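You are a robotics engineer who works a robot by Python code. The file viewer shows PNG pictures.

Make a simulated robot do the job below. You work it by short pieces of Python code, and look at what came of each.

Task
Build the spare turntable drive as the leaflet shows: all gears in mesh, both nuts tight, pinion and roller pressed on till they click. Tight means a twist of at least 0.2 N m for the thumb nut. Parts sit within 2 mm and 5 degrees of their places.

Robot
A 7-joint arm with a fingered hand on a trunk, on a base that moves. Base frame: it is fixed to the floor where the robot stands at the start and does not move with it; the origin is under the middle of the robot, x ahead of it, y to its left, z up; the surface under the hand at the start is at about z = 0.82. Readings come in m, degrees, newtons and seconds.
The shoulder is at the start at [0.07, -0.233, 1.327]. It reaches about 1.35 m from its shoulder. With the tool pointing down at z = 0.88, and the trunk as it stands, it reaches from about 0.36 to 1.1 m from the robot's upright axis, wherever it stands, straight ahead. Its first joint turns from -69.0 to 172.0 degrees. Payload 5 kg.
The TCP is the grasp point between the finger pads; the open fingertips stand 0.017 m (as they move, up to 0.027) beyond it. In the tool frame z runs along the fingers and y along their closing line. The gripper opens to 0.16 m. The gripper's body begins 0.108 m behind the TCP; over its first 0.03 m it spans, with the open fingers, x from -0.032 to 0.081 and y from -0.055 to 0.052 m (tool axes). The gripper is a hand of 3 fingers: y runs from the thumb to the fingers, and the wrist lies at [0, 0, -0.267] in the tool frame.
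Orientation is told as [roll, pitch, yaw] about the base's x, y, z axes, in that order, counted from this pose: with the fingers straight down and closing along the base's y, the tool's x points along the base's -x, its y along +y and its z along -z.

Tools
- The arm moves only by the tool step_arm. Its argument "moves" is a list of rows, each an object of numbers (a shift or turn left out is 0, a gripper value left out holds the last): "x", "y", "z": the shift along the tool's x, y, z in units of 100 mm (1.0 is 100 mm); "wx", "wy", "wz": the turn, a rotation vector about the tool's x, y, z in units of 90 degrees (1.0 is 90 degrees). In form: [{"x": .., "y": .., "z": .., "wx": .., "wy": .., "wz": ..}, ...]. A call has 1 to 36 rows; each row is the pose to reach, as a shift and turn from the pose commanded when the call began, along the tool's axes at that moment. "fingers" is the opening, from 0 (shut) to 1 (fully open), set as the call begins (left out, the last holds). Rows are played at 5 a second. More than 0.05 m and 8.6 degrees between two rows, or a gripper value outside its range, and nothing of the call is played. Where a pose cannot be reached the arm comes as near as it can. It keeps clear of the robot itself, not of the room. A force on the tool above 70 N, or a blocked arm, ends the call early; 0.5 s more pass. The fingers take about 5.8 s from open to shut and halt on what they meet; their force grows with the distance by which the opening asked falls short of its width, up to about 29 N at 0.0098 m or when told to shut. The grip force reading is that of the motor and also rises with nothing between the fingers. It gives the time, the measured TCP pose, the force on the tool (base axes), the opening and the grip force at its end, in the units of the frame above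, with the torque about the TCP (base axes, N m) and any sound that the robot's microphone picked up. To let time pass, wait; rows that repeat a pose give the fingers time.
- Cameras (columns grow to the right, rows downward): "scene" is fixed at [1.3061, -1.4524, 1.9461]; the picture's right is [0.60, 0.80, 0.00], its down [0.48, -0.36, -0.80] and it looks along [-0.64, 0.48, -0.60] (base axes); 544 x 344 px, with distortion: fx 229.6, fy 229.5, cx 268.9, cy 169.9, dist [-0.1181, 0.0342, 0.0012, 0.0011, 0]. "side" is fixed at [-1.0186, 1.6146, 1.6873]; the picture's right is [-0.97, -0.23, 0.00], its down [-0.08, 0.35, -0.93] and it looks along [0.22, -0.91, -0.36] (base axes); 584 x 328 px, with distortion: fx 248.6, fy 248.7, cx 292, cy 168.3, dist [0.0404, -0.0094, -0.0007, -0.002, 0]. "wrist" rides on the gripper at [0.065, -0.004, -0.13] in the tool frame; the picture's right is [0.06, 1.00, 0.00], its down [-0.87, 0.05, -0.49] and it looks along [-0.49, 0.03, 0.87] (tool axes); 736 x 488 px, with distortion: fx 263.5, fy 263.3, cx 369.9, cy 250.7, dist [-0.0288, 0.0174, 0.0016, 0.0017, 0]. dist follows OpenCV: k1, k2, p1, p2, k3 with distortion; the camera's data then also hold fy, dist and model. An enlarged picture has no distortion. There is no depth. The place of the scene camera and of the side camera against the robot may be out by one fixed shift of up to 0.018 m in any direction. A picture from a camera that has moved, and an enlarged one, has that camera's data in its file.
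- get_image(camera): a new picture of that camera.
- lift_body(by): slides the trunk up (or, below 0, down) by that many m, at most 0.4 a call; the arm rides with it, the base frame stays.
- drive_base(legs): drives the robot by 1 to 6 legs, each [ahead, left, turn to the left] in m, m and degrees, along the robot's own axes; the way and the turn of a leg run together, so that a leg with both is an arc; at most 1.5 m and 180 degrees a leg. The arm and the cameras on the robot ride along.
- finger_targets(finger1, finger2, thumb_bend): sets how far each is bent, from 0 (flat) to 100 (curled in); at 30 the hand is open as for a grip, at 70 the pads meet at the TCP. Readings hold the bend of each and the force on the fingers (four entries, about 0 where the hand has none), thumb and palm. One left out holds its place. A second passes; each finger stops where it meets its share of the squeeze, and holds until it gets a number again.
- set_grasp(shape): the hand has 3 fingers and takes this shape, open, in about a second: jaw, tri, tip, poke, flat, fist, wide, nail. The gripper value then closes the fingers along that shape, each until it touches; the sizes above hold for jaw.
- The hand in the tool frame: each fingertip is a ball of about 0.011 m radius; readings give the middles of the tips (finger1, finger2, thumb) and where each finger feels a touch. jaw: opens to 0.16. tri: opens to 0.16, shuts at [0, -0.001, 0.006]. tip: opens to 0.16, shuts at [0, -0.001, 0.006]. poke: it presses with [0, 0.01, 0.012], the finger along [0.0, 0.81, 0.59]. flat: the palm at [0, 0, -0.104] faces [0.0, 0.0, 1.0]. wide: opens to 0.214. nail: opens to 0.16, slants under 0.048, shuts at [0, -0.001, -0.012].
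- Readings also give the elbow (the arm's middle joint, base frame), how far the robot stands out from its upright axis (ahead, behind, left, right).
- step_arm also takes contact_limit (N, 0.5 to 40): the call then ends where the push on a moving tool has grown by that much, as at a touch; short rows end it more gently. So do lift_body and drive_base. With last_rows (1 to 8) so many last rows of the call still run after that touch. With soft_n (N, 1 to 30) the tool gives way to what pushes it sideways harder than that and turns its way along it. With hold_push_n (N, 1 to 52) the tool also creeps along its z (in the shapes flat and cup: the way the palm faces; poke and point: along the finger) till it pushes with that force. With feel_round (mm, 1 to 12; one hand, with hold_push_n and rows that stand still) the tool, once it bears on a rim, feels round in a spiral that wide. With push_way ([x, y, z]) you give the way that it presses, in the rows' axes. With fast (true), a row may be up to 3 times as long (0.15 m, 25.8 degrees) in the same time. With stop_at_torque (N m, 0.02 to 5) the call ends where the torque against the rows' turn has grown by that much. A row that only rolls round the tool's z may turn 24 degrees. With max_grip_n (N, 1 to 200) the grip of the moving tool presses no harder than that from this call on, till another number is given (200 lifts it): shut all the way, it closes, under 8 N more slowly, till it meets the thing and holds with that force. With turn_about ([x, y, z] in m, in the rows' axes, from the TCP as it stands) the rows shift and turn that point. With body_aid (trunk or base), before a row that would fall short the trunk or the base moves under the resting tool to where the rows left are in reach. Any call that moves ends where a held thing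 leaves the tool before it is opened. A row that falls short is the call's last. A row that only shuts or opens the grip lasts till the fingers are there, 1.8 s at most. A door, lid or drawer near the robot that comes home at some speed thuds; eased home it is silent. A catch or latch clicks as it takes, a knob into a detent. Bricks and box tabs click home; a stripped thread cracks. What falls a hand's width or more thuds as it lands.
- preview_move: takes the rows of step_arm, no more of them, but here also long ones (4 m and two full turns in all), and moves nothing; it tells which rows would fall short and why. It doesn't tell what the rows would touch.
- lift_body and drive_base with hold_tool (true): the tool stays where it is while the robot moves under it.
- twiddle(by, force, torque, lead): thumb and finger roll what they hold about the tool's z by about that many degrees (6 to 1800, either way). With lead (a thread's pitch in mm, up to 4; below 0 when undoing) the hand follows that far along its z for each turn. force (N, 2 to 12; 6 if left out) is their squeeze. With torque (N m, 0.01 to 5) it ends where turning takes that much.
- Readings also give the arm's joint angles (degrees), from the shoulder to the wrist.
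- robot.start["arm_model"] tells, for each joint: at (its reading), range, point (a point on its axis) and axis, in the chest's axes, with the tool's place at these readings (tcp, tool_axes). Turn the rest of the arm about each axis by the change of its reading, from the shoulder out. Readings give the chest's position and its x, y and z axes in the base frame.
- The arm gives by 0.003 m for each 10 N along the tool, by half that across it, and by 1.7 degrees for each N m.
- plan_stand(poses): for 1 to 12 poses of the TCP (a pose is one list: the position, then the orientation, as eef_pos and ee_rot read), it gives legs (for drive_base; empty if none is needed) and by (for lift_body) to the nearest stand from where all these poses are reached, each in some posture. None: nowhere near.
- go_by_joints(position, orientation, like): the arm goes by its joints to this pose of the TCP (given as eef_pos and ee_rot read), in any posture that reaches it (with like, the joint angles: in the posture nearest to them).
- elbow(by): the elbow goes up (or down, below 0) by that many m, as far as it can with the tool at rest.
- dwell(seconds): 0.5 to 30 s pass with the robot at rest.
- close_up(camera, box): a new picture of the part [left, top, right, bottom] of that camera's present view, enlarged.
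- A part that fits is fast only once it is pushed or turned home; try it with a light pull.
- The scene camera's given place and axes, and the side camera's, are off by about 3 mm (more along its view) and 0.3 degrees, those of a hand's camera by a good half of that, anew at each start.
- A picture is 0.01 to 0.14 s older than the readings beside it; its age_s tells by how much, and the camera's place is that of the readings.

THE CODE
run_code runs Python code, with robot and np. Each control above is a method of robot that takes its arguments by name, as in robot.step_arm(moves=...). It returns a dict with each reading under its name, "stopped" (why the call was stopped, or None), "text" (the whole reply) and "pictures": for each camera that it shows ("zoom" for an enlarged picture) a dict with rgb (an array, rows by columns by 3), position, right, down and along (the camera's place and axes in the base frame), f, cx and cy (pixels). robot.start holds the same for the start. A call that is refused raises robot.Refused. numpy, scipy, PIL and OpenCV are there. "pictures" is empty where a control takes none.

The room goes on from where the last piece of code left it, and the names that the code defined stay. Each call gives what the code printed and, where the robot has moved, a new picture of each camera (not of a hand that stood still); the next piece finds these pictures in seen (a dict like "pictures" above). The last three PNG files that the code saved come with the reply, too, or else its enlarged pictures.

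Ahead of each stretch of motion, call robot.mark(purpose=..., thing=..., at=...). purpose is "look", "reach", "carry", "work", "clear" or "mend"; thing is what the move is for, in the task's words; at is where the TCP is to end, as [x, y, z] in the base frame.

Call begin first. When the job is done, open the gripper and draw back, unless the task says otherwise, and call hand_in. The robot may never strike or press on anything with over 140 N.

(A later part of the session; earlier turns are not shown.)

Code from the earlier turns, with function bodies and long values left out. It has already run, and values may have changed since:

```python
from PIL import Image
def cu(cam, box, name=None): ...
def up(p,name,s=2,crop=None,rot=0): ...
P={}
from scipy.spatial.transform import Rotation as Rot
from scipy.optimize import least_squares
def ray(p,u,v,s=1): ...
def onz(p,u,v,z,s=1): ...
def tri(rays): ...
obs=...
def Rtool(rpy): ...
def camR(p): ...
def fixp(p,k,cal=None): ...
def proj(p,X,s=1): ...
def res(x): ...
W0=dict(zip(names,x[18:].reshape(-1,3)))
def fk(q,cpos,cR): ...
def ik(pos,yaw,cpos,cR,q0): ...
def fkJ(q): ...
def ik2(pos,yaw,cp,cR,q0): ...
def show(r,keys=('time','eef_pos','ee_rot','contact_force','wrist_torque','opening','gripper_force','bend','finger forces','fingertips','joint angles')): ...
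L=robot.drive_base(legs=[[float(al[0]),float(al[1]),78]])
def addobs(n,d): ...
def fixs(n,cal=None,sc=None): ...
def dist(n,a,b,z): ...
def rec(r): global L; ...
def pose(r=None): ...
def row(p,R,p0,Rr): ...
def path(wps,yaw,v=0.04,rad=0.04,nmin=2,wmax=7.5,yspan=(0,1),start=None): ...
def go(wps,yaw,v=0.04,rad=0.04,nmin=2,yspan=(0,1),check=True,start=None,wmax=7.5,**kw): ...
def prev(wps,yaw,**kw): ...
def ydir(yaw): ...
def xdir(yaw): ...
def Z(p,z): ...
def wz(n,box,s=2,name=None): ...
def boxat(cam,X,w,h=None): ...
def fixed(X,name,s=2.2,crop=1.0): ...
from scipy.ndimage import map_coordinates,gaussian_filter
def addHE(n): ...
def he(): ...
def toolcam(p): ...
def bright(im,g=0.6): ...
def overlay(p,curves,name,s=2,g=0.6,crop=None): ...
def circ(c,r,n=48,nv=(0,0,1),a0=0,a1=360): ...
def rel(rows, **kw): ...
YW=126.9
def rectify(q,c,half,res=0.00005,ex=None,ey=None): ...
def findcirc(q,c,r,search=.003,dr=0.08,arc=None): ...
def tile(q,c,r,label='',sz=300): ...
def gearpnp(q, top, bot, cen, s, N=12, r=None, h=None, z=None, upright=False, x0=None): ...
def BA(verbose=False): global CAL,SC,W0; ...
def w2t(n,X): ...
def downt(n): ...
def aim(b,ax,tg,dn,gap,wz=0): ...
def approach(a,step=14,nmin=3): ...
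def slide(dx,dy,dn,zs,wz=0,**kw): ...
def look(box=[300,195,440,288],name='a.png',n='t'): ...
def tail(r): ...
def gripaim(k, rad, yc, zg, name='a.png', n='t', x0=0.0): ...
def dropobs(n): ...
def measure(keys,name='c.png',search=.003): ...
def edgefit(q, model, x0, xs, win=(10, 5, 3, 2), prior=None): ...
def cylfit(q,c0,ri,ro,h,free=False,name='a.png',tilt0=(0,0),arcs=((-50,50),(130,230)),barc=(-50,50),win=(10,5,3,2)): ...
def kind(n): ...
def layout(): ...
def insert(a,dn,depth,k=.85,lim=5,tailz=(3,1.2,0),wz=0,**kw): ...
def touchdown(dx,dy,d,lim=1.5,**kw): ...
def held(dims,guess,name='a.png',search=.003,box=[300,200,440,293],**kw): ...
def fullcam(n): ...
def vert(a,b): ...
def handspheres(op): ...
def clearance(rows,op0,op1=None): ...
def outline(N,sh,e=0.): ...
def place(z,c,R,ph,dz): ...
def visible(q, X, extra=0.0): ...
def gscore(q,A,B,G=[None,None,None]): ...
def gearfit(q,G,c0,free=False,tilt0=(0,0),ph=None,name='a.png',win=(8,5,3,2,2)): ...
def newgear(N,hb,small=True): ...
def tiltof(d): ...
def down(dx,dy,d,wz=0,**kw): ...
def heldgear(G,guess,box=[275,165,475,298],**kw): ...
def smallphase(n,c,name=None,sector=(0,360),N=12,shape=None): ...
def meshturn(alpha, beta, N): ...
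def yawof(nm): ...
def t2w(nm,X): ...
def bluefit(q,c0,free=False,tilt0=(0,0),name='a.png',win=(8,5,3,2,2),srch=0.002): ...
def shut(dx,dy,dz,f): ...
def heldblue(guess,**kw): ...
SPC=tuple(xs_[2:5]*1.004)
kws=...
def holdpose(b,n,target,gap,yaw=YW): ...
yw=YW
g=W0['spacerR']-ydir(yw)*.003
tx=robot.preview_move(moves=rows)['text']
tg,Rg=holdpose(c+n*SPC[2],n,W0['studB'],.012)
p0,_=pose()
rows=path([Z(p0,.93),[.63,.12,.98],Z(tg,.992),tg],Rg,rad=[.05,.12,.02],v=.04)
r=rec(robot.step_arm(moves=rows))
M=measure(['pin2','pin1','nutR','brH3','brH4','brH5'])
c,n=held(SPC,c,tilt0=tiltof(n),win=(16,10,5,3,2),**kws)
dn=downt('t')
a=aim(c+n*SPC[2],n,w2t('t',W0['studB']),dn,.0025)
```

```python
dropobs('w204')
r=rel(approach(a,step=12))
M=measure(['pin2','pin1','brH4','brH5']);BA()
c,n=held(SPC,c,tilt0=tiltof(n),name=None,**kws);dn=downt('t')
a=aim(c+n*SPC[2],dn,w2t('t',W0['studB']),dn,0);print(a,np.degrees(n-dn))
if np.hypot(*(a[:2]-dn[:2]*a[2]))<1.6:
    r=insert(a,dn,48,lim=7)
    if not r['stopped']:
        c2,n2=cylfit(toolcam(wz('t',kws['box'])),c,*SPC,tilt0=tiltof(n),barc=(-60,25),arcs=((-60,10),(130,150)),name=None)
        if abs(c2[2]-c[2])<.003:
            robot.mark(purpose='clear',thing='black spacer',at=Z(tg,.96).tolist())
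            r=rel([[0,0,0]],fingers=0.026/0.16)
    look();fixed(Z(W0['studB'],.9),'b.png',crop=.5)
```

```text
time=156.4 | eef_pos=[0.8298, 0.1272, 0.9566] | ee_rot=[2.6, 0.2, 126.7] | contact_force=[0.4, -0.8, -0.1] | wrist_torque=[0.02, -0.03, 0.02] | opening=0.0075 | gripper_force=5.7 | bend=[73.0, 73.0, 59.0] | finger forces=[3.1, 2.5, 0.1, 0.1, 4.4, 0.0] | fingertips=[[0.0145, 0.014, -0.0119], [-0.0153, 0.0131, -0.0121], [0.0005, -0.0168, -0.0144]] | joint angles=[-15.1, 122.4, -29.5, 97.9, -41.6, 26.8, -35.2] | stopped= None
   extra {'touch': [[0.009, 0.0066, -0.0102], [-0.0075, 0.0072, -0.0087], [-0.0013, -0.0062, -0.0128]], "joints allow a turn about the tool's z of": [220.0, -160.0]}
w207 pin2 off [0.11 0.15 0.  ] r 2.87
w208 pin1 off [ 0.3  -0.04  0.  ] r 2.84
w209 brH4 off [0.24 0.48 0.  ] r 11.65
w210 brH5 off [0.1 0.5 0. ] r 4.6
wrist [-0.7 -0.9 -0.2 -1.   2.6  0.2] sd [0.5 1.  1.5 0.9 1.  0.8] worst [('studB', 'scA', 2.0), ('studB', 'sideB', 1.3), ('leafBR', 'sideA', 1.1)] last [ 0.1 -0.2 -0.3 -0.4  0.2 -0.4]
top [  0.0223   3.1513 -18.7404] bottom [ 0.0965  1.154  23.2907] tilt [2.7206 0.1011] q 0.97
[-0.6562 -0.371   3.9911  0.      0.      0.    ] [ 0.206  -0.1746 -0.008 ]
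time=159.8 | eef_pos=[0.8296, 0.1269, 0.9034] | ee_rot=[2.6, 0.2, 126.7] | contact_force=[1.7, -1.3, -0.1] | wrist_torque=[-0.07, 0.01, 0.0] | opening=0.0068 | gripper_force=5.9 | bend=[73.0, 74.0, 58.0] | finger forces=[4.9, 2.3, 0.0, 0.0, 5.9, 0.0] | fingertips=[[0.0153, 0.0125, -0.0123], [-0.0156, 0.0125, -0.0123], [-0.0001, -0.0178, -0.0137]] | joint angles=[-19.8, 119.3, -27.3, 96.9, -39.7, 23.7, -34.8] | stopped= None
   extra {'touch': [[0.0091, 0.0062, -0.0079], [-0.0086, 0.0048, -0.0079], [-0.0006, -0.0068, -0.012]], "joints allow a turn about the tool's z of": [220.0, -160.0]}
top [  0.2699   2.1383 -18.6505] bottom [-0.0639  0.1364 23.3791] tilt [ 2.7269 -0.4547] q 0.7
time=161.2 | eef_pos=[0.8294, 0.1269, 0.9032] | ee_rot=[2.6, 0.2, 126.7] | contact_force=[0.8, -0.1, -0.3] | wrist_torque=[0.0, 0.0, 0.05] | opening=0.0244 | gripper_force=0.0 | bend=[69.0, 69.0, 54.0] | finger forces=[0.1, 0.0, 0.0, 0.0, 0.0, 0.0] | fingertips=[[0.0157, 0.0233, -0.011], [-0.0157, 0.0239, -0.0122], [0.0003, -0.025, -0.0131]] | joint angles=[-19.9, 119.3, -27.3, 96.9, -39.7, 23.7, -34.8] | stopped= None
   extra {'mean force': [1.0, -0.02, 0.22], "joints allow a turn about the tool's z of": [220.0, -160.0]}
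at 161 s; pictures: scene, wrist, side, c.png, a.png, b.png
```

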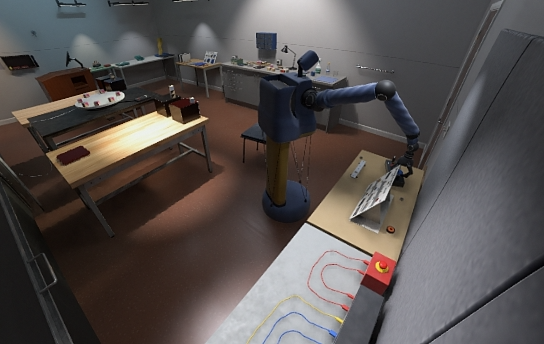

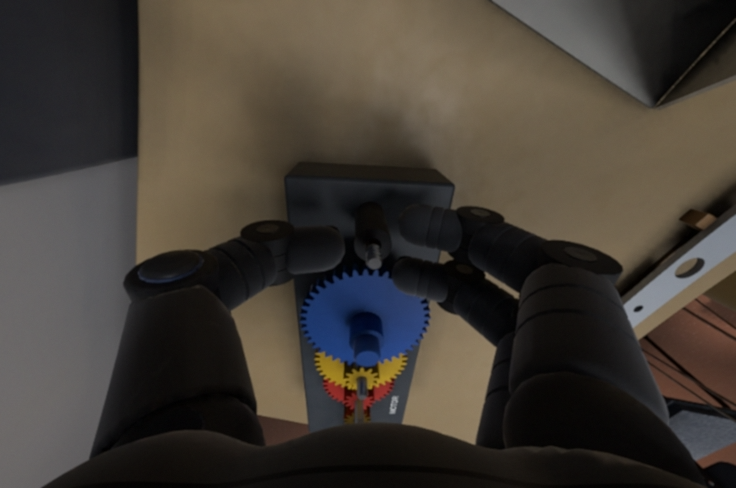

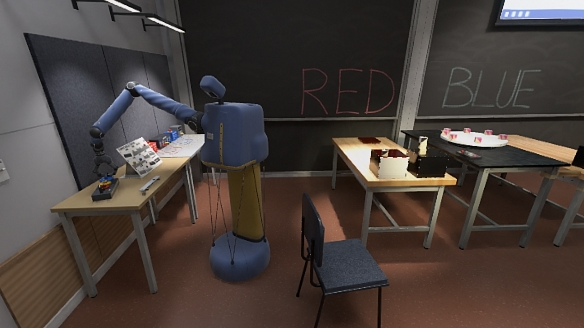

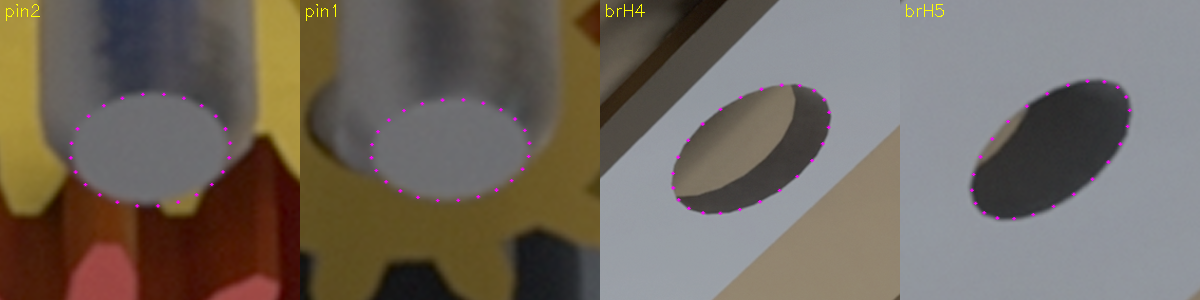

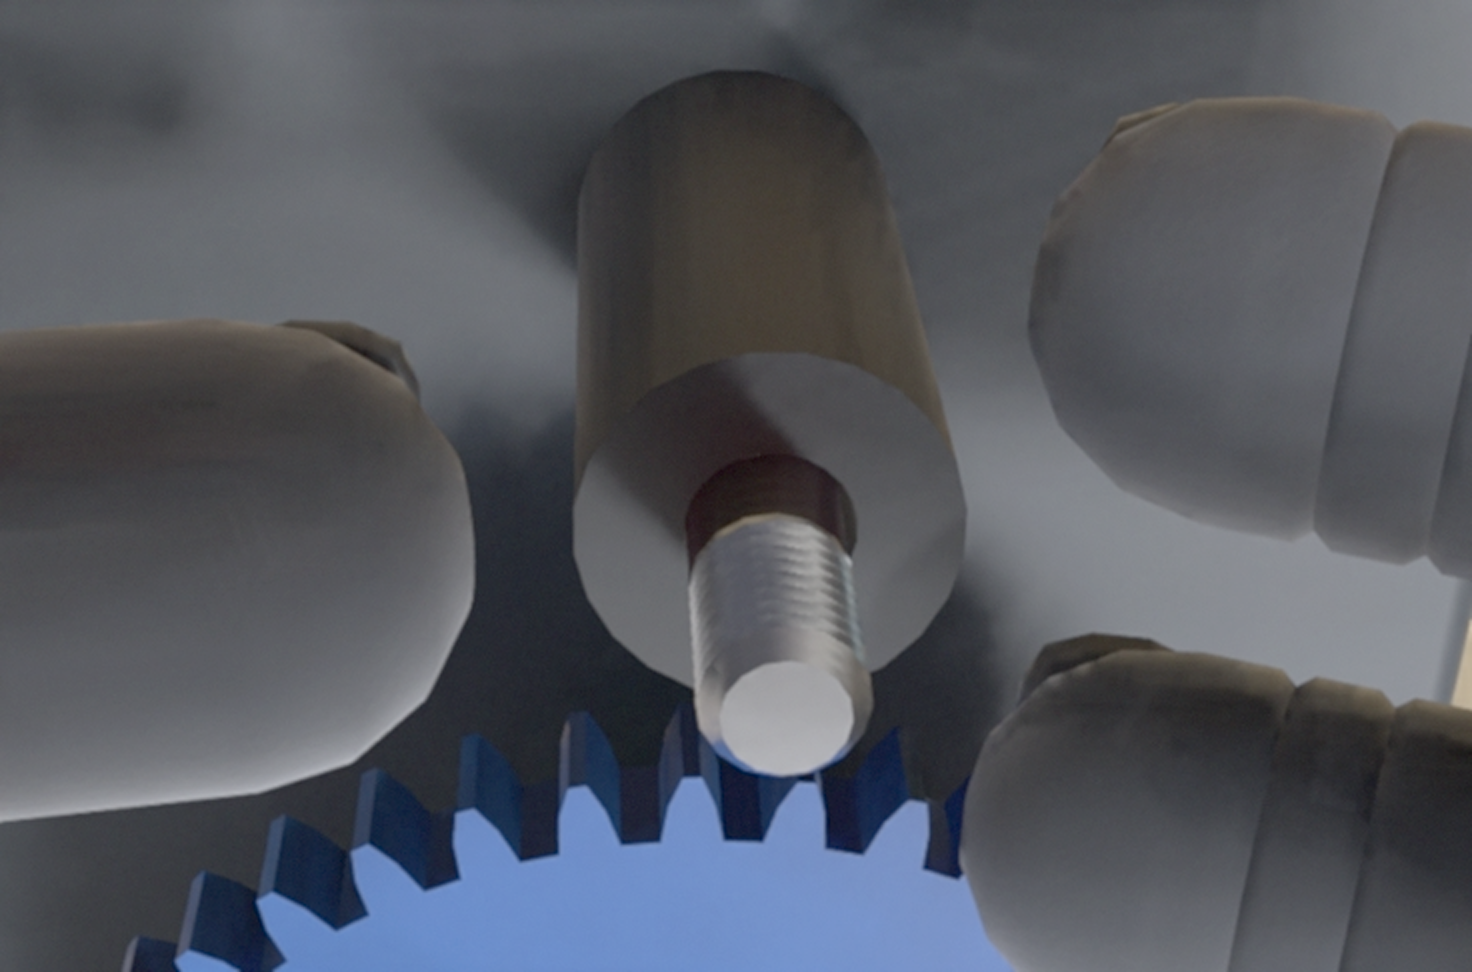

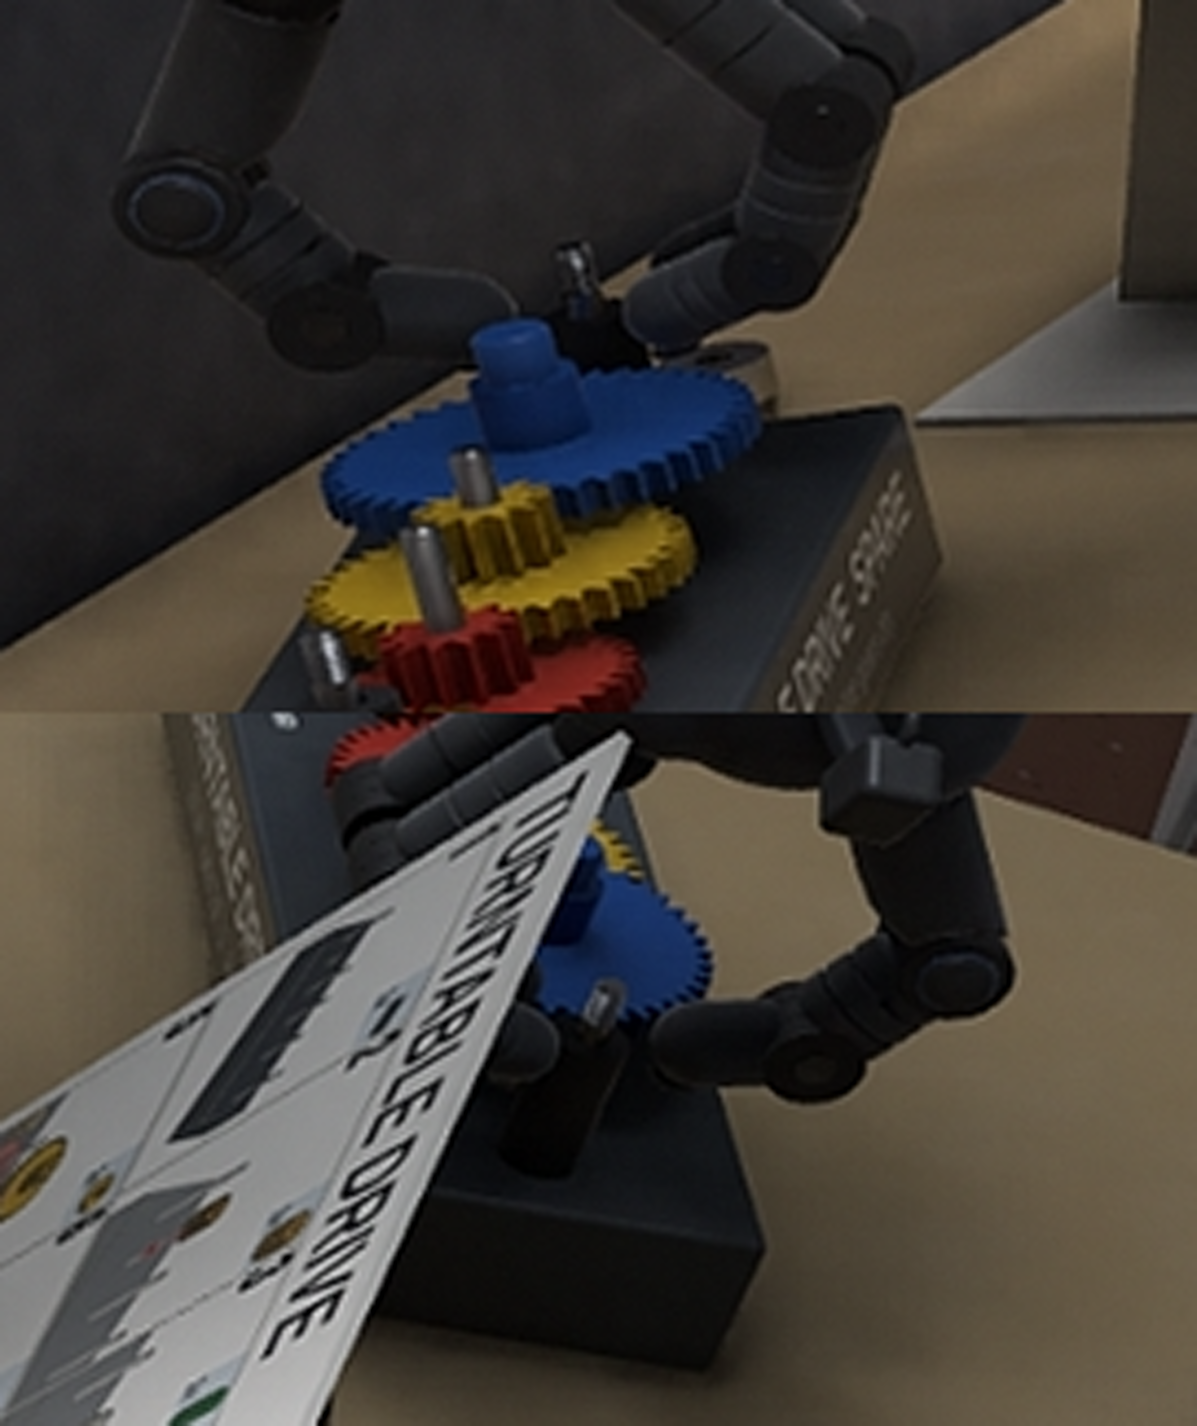

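```python
M=measure(['studB','pin2','brH4','brH3'],'b.png');BA();layout()
ub=W0['brH5']-W0['brH1'];ub[2]=0;ub/=np.linalg.norm(ub);yb=np.degrees(np.arctan2(ub[1],ub[0]))+180;print(yb,[W0['brH%d'%i][2] for i in range(1,6)])
gb=W0['brH1']+ub*.1226;p0,_=pose()
rows=path([Z(p0,.965),Z(gb*.65+p0*.35,.95),Z(gb,.91),Z(gb,.856)],yb,rad=[.025,.06,.03],v=.04,yspan=(.15,.85));clearance(rows,.028,.046)
tx=robot.preview_move(moves=rows)['text'];print(tx)
assert tx.startswith('every row')
robot.mark(purpose='reach',thing='bridge plate',at=Z(gb,.825).tolist())
r=rec(robot.step_arm(moves=rows,fingers=.046/.16));show(r)
M=measure(['brH1','brH2','brH3','brH4','brH5','nutL']);BA();addHE(M['brH3'][0])
nm=M['brH3'][0];print([w2t(nm,W0['brH%d'%i])*1000 for i in range(1,6)],downt(nm))
fixed(Z(gb,.85),'b.png',crop=.7)
```

```text
w211 studB off [-0.12  1.58  0.  ] r 3.05
w212 pin2 off [-0.33  1.63  0.  ] r 2.84
w213 brH4 off [0.71 0.88 0.  ] r 11.67
w214 brH3 off [0.65 0.87 0.  ] r 4.55
wrist [-0.7 -0.9 -0.2 -1.3  2.7  0.2] sd [0.5 1.  1.5 0.8 1.  0.8] worst [('studB', 'scA', 2.1), ('studB', 'sideB', 1.4), ('leafBR', 'sideA', 1.1)] last [ 0.9 -1.1  0.  -0.9  0.5  2. ]
126.82129944360327 {'studA': (0.0, 0.0, 929.2), 'motor': (38.07, -0.01, 889.2), 'pin1': (82.67, 0.0, 921.2), 'pin2': (131.31, -0.0, 921.2), 'pin3': (185.84, -0.02, 918.2), 'studB': (249.98, -0.0, 929.2)}
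[82.51, 131.06, 185.59, 249.75]
106.39496957781726 [np.float64(0.8395781918342518), np.float64(0.8395734705506269), np.float64(0.8395770000099462), np.float64(0.8395317759001565), np.float64(0.8394957084176952)]
leaf [84, 79, 72, 63, 74, 96, 123, 144, 153, 164, 166, 161, 158] 
wall [92, 91, 106, 143, 181, 220, 259, 297, 335, 372, 390, 391, 391] 
pins [8, 16, 29, 31, 43, 70, 97, 127, 157, 187, 199, 198, 198] 
arm 128 q end [ -5. 115. -39. 135. -41.  -8.   3.]
every row is in reach
fingertips at the last pose, as now bent (base frame): [[0.519, 0.023, 0.868], [0.51, 0.052, 0.869], [0.56, 0.051, 0.87]]
time=164.3 | eef_pos=[0.5364, 0.0413, 0.8571] | ee_rot=[0.1, -0.2, 106.8] | contact_force=[0.4, -0.2, 0.4] | wrist_torque=[-0.02, 0.0, 0.01] | opening=0.0472 | gripper_force=0.1 | bend=[63.0, 63.0, 47.0] | finger forces=[0.0, 0.0, 0.1, 0.0, 0.0, 0.0] | fingertips=[[0.0144, 0.0328, -0.0108], [-0.015, 0.033, -0.0119], [-0.0007, -0.0351, -0.0129]] | joint angles=[-4.7, 115.7, -39.2, 135.5, -40.7, -8.9, 3.5] | stopped= None
   extra {"joints allow a turn about the tool's z of": [170.0, -170.0]}
w215 brH1 off [-0.4   0.95  0.  ] r 4.64
w216 brH2 off [-0.23  0.78  0.  ] r 4.62
w217 brH3 off [-0.2   0.63  0.  ] r 4.68
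w218 brH4 off [-0.14  0.58  0.  ] r 11.75
w219 nutL off [-0.53  1.23  0.  ] r 4.2
wrist [-0.7 -0.9 -0.2 -1.3  2.6  0.3] sd [0.5 1.  1.5 0.8 1.  0.8] worst [('studB', 'scA', 2.1), ('studB', 'sideB', 1.4), ('leafBR', 'sideA', 1.1)] last [ 0.  -0.5 -0.   0.7 -0.1  0.2]
[array([-125.2273,   -1.0938,   18.0419]), array([-42.7173,  -0.6498,  17.9178]), array([ 5.8455, -0.3964, 17.8683]), array([60.3589, -0.0846, 17.819 ]), array([124.5102,   0.3236,  17.7743])] [ 0.0014 -0.0002  1.    ]
at 164 s; pictures: scene, wrist, side, c.png, b.png
```

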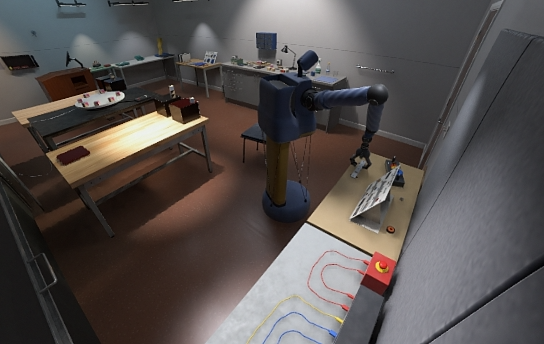

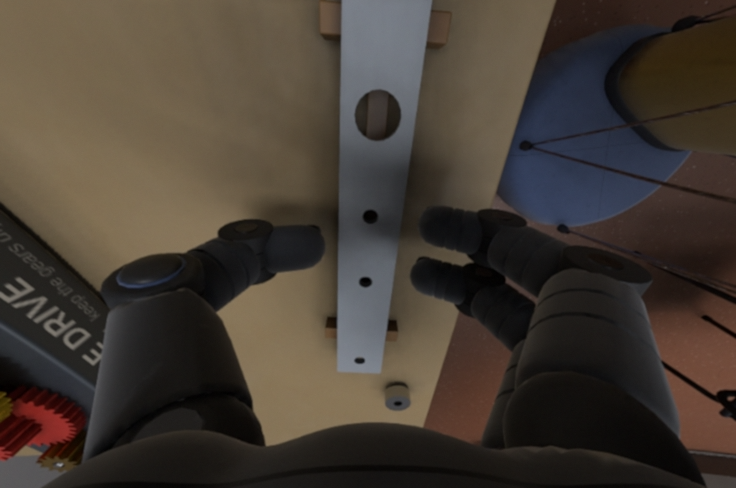

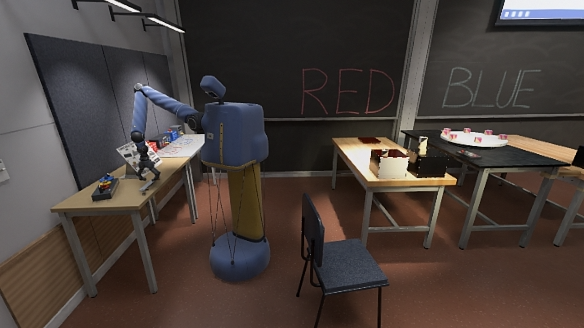

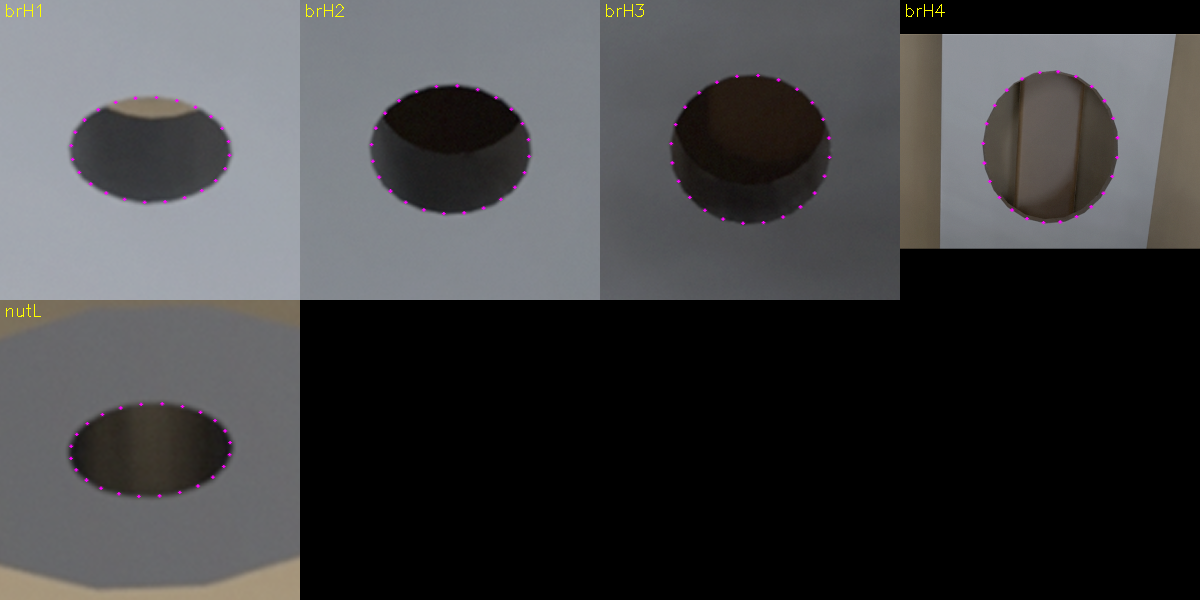

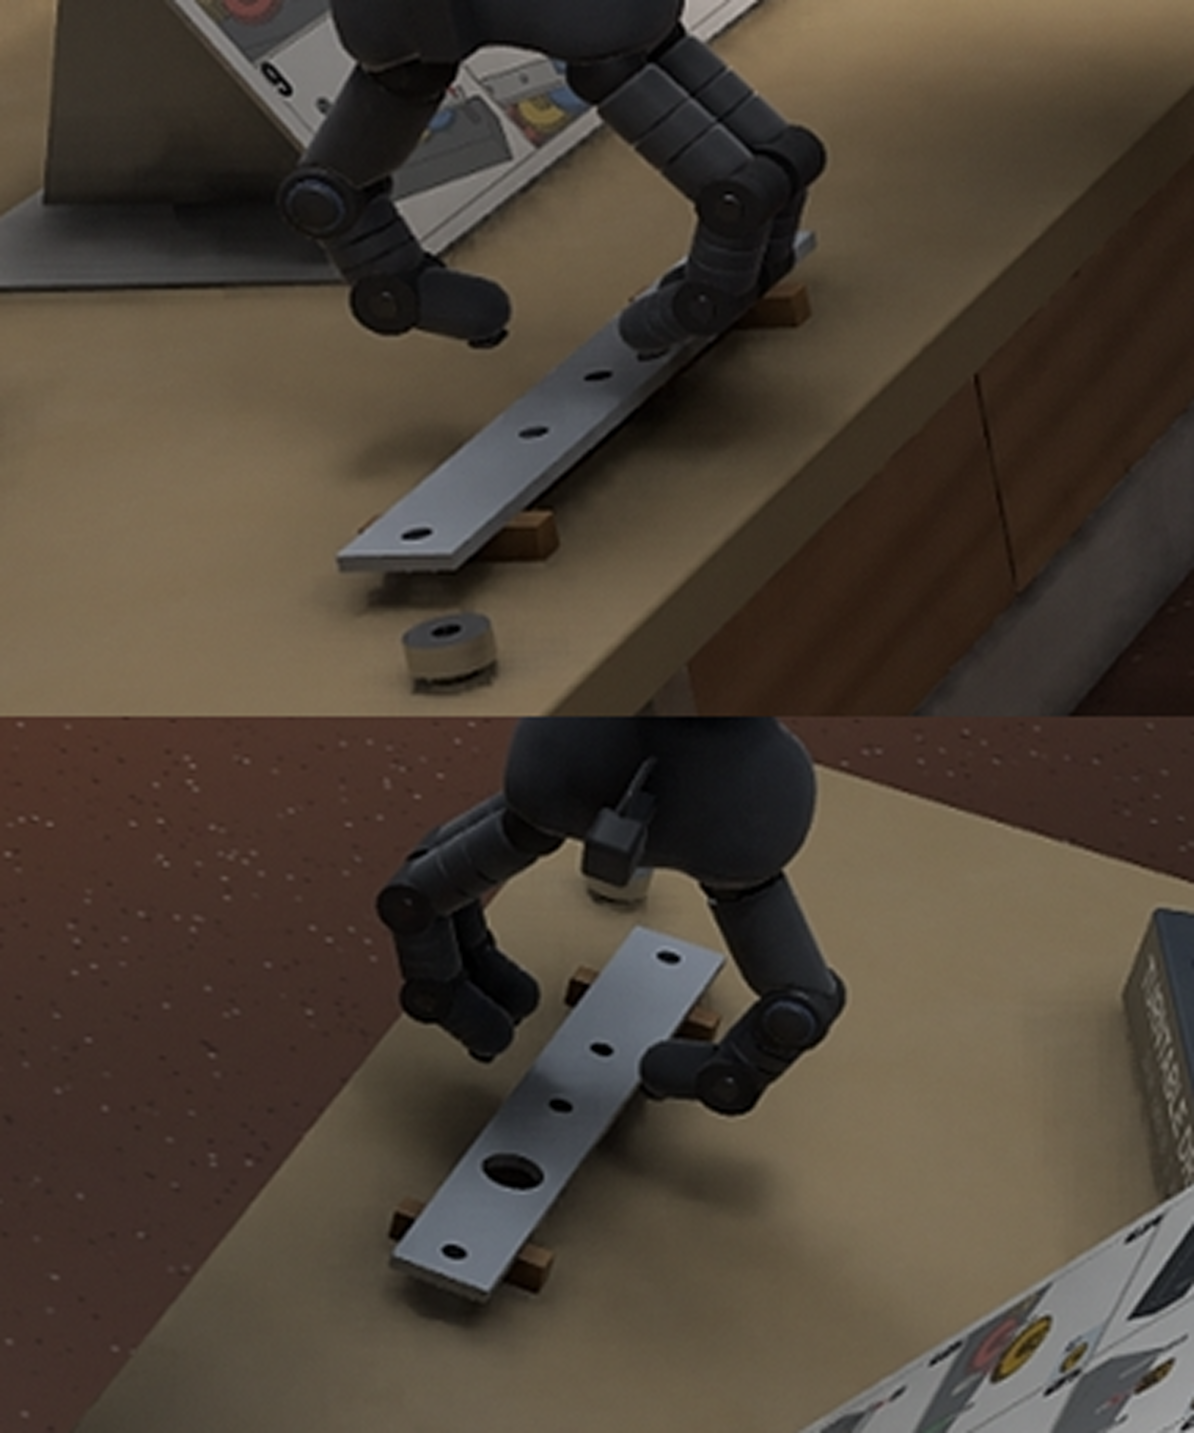

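```python
BS=np.array([0,82.51,131.06,185.59,249.75])/1000-.1226
BRG=dict(w=.019,t=.005,r=.00465,R=.01175)
def multifit(qs,models,x0,xs,win):
    Gs=[]
    for q in qs:
        g=np.log(q['rgb'].astype(float)+12);Gs.append((gaussian_filter(g,(1,1,0),order=(0,1,0)),gaussian_filter(g,(1,1,0),order=(1,0,0))))
    x=np.array(x0,float)
    for w in win:
        D=[]
        for q,model,(gx,gy) in zip(qs,models,Gs):
            a=proj(q,model(x,0));t=proj(q,model(x,.02))-a;t/=np.linalg.norm(t,axis=1)[:,None];nn=np.c_[-t[:,1],t[:,0]]
            s=np.arange(-w,w+.01,.2);U=a[:,None]+nn[:,None]*s[None,:,None];co=[U[...,1],U[...,0]]
            m=np.sqrt(sum((map_coordinates(gx[...,k],co,order=3)*nn[:,:1]+map_coordinates(gy[...,k],co,order=3)*nn[:,1:])**2 for k in range(3)))
            i=m.argmax(1);D.append((U[np.arange(len(a)),i],nn,(i>0)&(i<len(s)-1)&visible(q,model(x,0))))
        f=lambda x:np.concatenate([((proj(q,mo(x,0))-E)*nn).sum(1)[ok] for q,mo,(E,nn,ok) in zip(qs,models,D)])
        so=least_squares(f,x,x_scale=xs,loss='cauchy',f_scale=max(.5,w/6));x=so.x
    return x,np.mean(np.abs(so.fun)<.8)
def bridgefit(x0,free=False,name='a.png'):
    x0=np.array(x0,float);R=Rot.from_rotvec(x0[3:6]).as_matrix();qf=toolcam(robot.start['pictures']['wrist']);qs=[];U=[]
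    for i in range(4):
        X=x0[:3]+R@[BS[i],0,0];u,v=proj(qf,X)[0];w=(110,110,120,165)[i];h=w*.66;v=max(v,h/2)
        q=toolcam(cu('wrist',[int(u-w/2),int(v-h/2),int(u+w/2),int(v+h/2)]));qs.append(q);U.append(proj(q,findcirc(q,X,BRG['R' if i==3 else 'r'],.004,dr=.04)[0])[0])
    so=least_squares(lambda x:np.r_[np.concatenate([proj(qs[i],x[:3]+Rot.from_rotvec(x[3:6]).apply([BS[i],0,0]))[0]-U[i] for i in range(4)]),(x[3]-x0[3])*300],x0,x_scale=[.001]*3+[.01]*3,loss='soft_l1');x0=so.x
    def mk(i):
        def model(x,e):
            w,t,r,Rr_=x[6:10] if free else [BRG[k] for k in 'wtrR'];r=Rr_ if i==3 else r;a=np.linspace(0,2*np.pi,40,endpoint=False)+e;s=BS[i]+np.linspace(-.013,.018,20)+e*.01;b=np.radians(np.linspace(160,200,10))+e
            X=[np.c_[BS[i]+r*np.cos(a),r*np.sin(a),0*a],np.c_[s,s*0+w,s*0],np.c_[s,s*0-w,s*0]]
            if i<3 and free: X.append(np.c_[BS[i]+r*np.cos(b),r*np.sin(b),0*b+t])
            return x[:3]+Rot.from_rotvec(x[3:6]).apply(np.vstack(X))
        return model
    ms=[mk(i) for i in range(4)]
    x,ql=multifit(qs,ms,np.r_[x0,[BRG[k] for k in 'wtrR']] if free else x0,[.001]*3+[.01]*3+[.001]*(4*free),(12,6,3,2))
    if free: BRG.update(zip('wtrR',x[6:]));print(BRG)
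    if name:
        T=[overlay(q,[m(x,0)],None,s=1) for q,m in zip(qs,ms)];Image.fromarray(np.vstack([np.hstack(T[3:1:-1]),np.hstack(T[1::-1])])).save(name)
    print('top middle',x[:3]*1000,'rot',np.degrees(x[3:6]),'q',round(ql,2));return x[:6]
xb=bridgefit([-.0026,-.0004,.0179,0,0,.005],free=True)
```

```text
{'w': np.float64(0.019037951335001933), 't': np.float64(0.005908022877976579), 'r': np.float64(0.004642645740113404), 'R': np.float64(0.011705991390956795)}
top middle [-2.5784 -0.4387 17.8103] rot [0.2261 0.0536 0.3016] q 0.96
at 164 s; pictures: a.png
```

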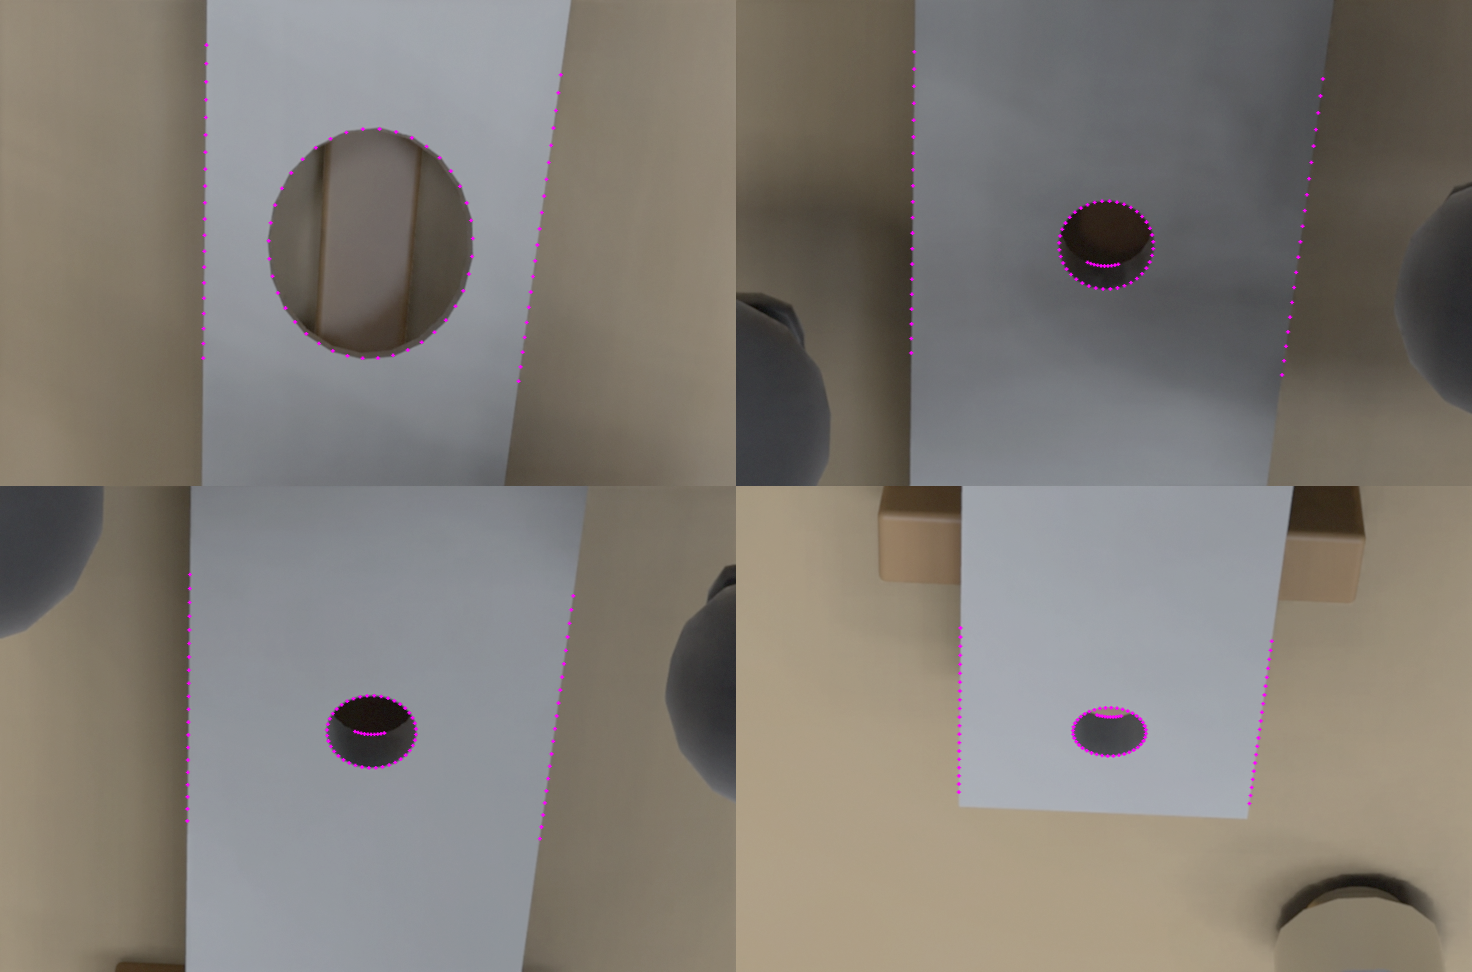

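```python
r=down(-2.6,-.25,34.3,wz=.3,contact_limit=1.5)
xb=bridgefit([0,-.0002,-.0165,0,0,0],name=None)
assert abs(xb[0])<.003 and abs(xb[1])<.002 and abs(xb[2]+.0165)<.002
r=shut(xb[0]*800,(xb[1]+.0002)*800,(xb[2]+.0165)*800,16)
xb=bridgefit([0,-.0002,-.0165,0.02,0,0])
fixed(Z(gb,.85),'b.png',crop=.6)
```

```text
time=166.4 | eef_pos=[0.5351, 0.0461, 0.8217] | ee_rot=[0.1, -0.2, 106.8] | contact_force=[-0.1, -0.5, 0.0] | wrist_torque=[0.02, -0.01, 0.0] | opening=0.0472 | gripper_force=0.0 | bend=[63.0, 63.0, 47.0] | finger forces=[0.0, 0.0, 0.0, 0.1, 0.0, 0.0] | fingertips=[[0.0144, 0.0328, -0.0108], [-0.015, 0.033, -0.0119], [-0.0007, -0.0351, -0.0129]] | joint angles=[-7.1, 111.1, -37.7, 133.4, -42.1, -11.7, 2.5] | stopped= None
   extra {"joints allow a turn about the tool's z of": [170.0, -170.0]}
top middle [  1.7285   0.396  -16.8065] rot [0.1196 0.089  0.3043] q 0.92
time=167.7 | eef_pos=[0.5354, 0.044, 0.8222] | ee_rot=[0.1, -0.2, 106.8] | contact_force=[-0.4, -0.6, -0.4] | wrist_torque=[-0.01, -0.02, -0.04] | opening=0.0332 | gripper_force=16.6 | bend=[67.0, 67.0, 51.0] | finger forces=[6.1, 6.0, 0.1, 0.0, 12.3, 0.0] | fingertips=[[0.0148, 0.0262, -0.0119], [-0.0137, 0.0255, -0.0126], [0.0005, -0.0299, -0.0139]] | joint angles=[-7.0, 111.3, -38.1, 133.5, -41.7, -11.8, 2.4] | stopped= None
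   extra {'mean force': [-0.33, -0.05, -0.14], 'touch': [[0.0151, 0.0183, -0.0116], [-0.0152, 0.018, -0.0112], [0.0006, -0.0205, -0.0143]], "joints allow a turn about the tool's z of": [170.0, -170.0]}
top middle [  0.0516  -1.1419 -17.0085] rot [0.0277 0.0987 0.0235] q 0.92
at 168 s; pictures: scene, wrist, side, a.png, b.png
```

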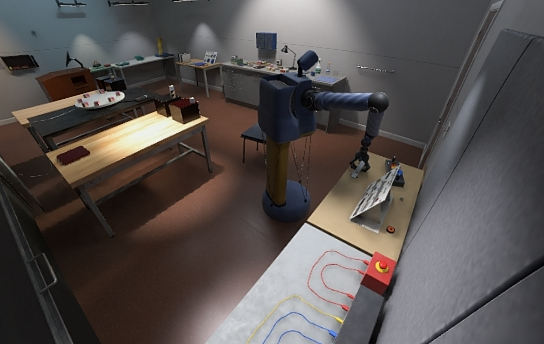

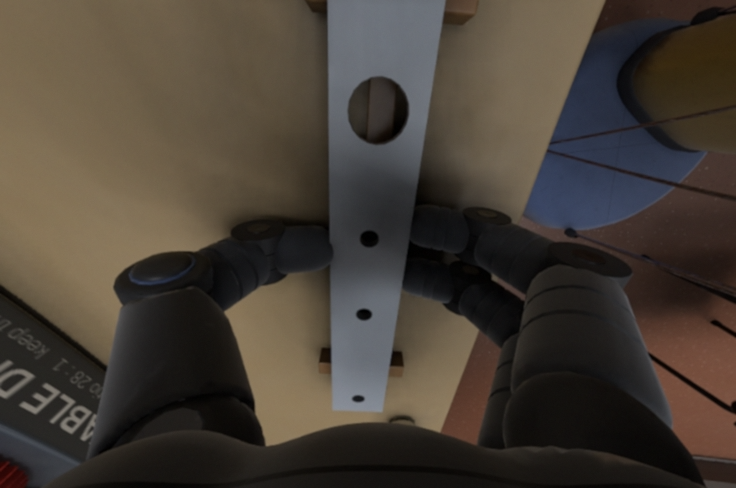

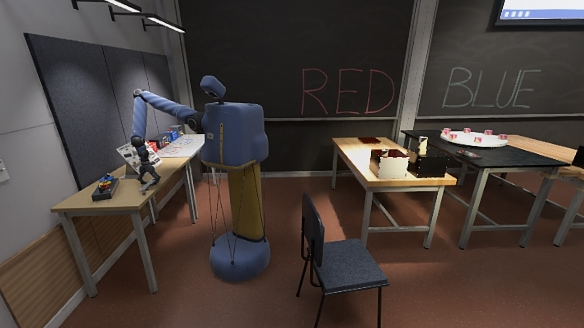

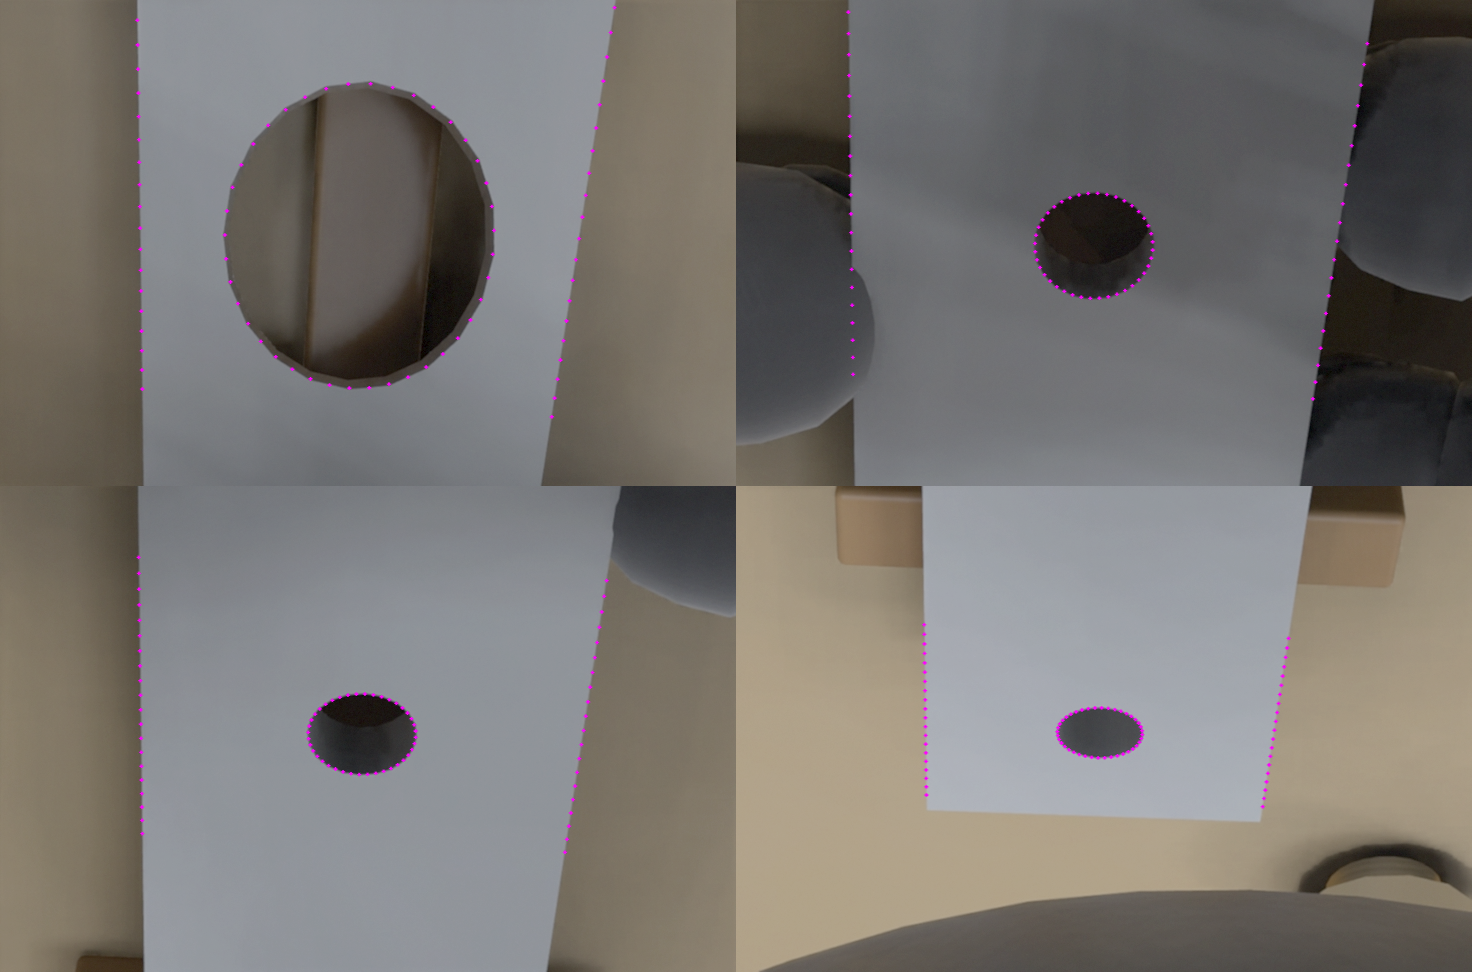

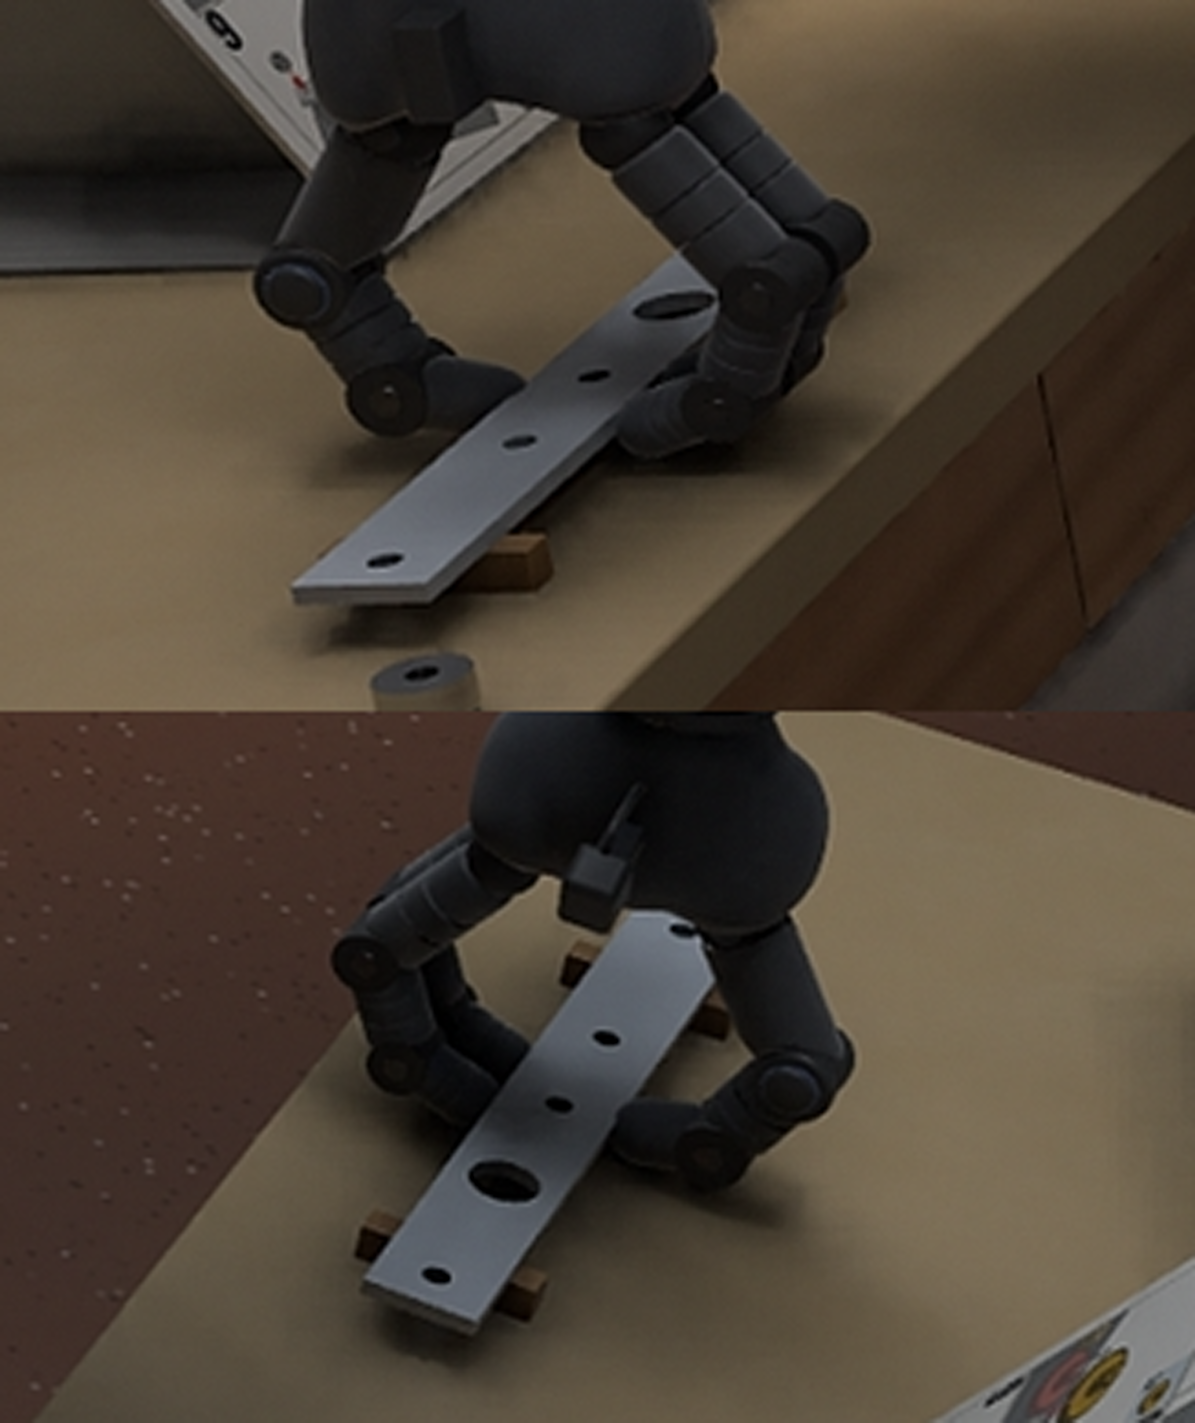

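```python
import inspect
show(L)
print(xb, BS)
print({k:np.round(v,4) for k,v in W0.items()})
```

```text
time=167.7 | eef_pos=[0.5354, 0.044, 0.8222] | ee_rot=[0.1, -0.2, 106.8] | contact_force=[-0.4, -0.6, -0.4] | wrist_torque=[-0.01, -0.02, -0.04] | opening=0.0332 | gripper_force=16.6 | bend=[67.0, 67.0, 51.0] | finger forces=[6.1, 6.0, 0.1, 0.0, 12.3, 0.0] | fingertips=[[0.0148, 0.0262, -0.0119], [-0.0137, 0.0255, -0.0126], [0.0005, -0.0299, -0.0139]] | joint angles=[-7.0, 111.3, -38.1, 133.5, -41.7, -11.8, 2.4] | stopped= None
   extra {'mean force': [-0.33, -0.05, -0.14], 'touch': [[0.0151, 0.0183, -0.0116], [-0.0152, 0.018, -0.0112], [0.0006, -0.0205, -0.0143]], "joints allow a turn about the tool's z of": [170.0, -170.0]}
[ 0.0001 -0.0011 -0.017   0.0005  0.0017  0.0004] [-0.1226 -0.0401  0.0085  0.063   0.1271]
{'spacerR': array([ 0.6733, -0.4724,  0.8614]), 'white': array([ 0.8086, -0.5278,  0.8311]), 'blue': array([ 0.7112, -0.3309,  0.8559]), 'yellow': array([ 0.6588, -0.19  ,  0.8454]), 'spacerL': array([ 0.6354, -0.0363,  0.8614]), 'brH5': array([ 0.5718, -0.0772,  0.8395]), 'brH4': array([ 0.5537, -0.0156,  0.8395]), 'brH3': array([0.5383, 0.0367, 0.8396]), 'brH2': array([0.5246, 0.0832, 0.8396]), 'brH1': array([0.5013, 0.1624, 0.8396]), 'nutL': array([0.4427, 0.2153, 0.8357]), 'pinion': array([0.4115, 0.3044, 0.8379]), 'green': array([0.5744, 0.2722, 0.8437]), 'studA': array([0.679 , 0.3269, 0.9292]), 'motor': array([0.7018, 0.2964, 0.8892]), 'pin1': array([0.7286, 0.2607, 0.9212]), 'pin2': array([0.7577, 0.2217, 0.9212]), 'pin3': array([0.7904, 0.1781, 0.9182]), 'studB': array([0.8288, 0.1267, 0.9292]), 'studA0': array([0.6792, 0.3279, 0.872 ]), 'studB0': array([0.8297, 0.1271, 0.8707]), 'nutR': array([ 0.9492, -0.0003,  0.8357]), 'red': array([ 0.9924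, -0.0734,  0.8462]), 'leafTL': array([ 0.85  , -0.015 ,  1.0838]), 'leafTR': array([ 0.9717, -0.4171,  1.0838]), 'leafBR': array([ 0.8271, -0.4606,  0.8253]), 'leafBL': array([ 0.7083, -0.0623,  0.8266]), 'roller': array([ 1.0457, -0.3205,  0.836 ])}
at 168 s; pictures: none, as the robot has not moved
```

```python
for c in ('wrist','side','scene'):
    im=robot.get_image(camera=c)['pictures'][c]['rgb']; Image.fromarray(im).resize((im.shape[1]*2,im.shape[0]*2),Image.LANCZOS).save(c+'.png')
```

```text
at 168 s; pictures: wrist.png, side.png, scene.png
```

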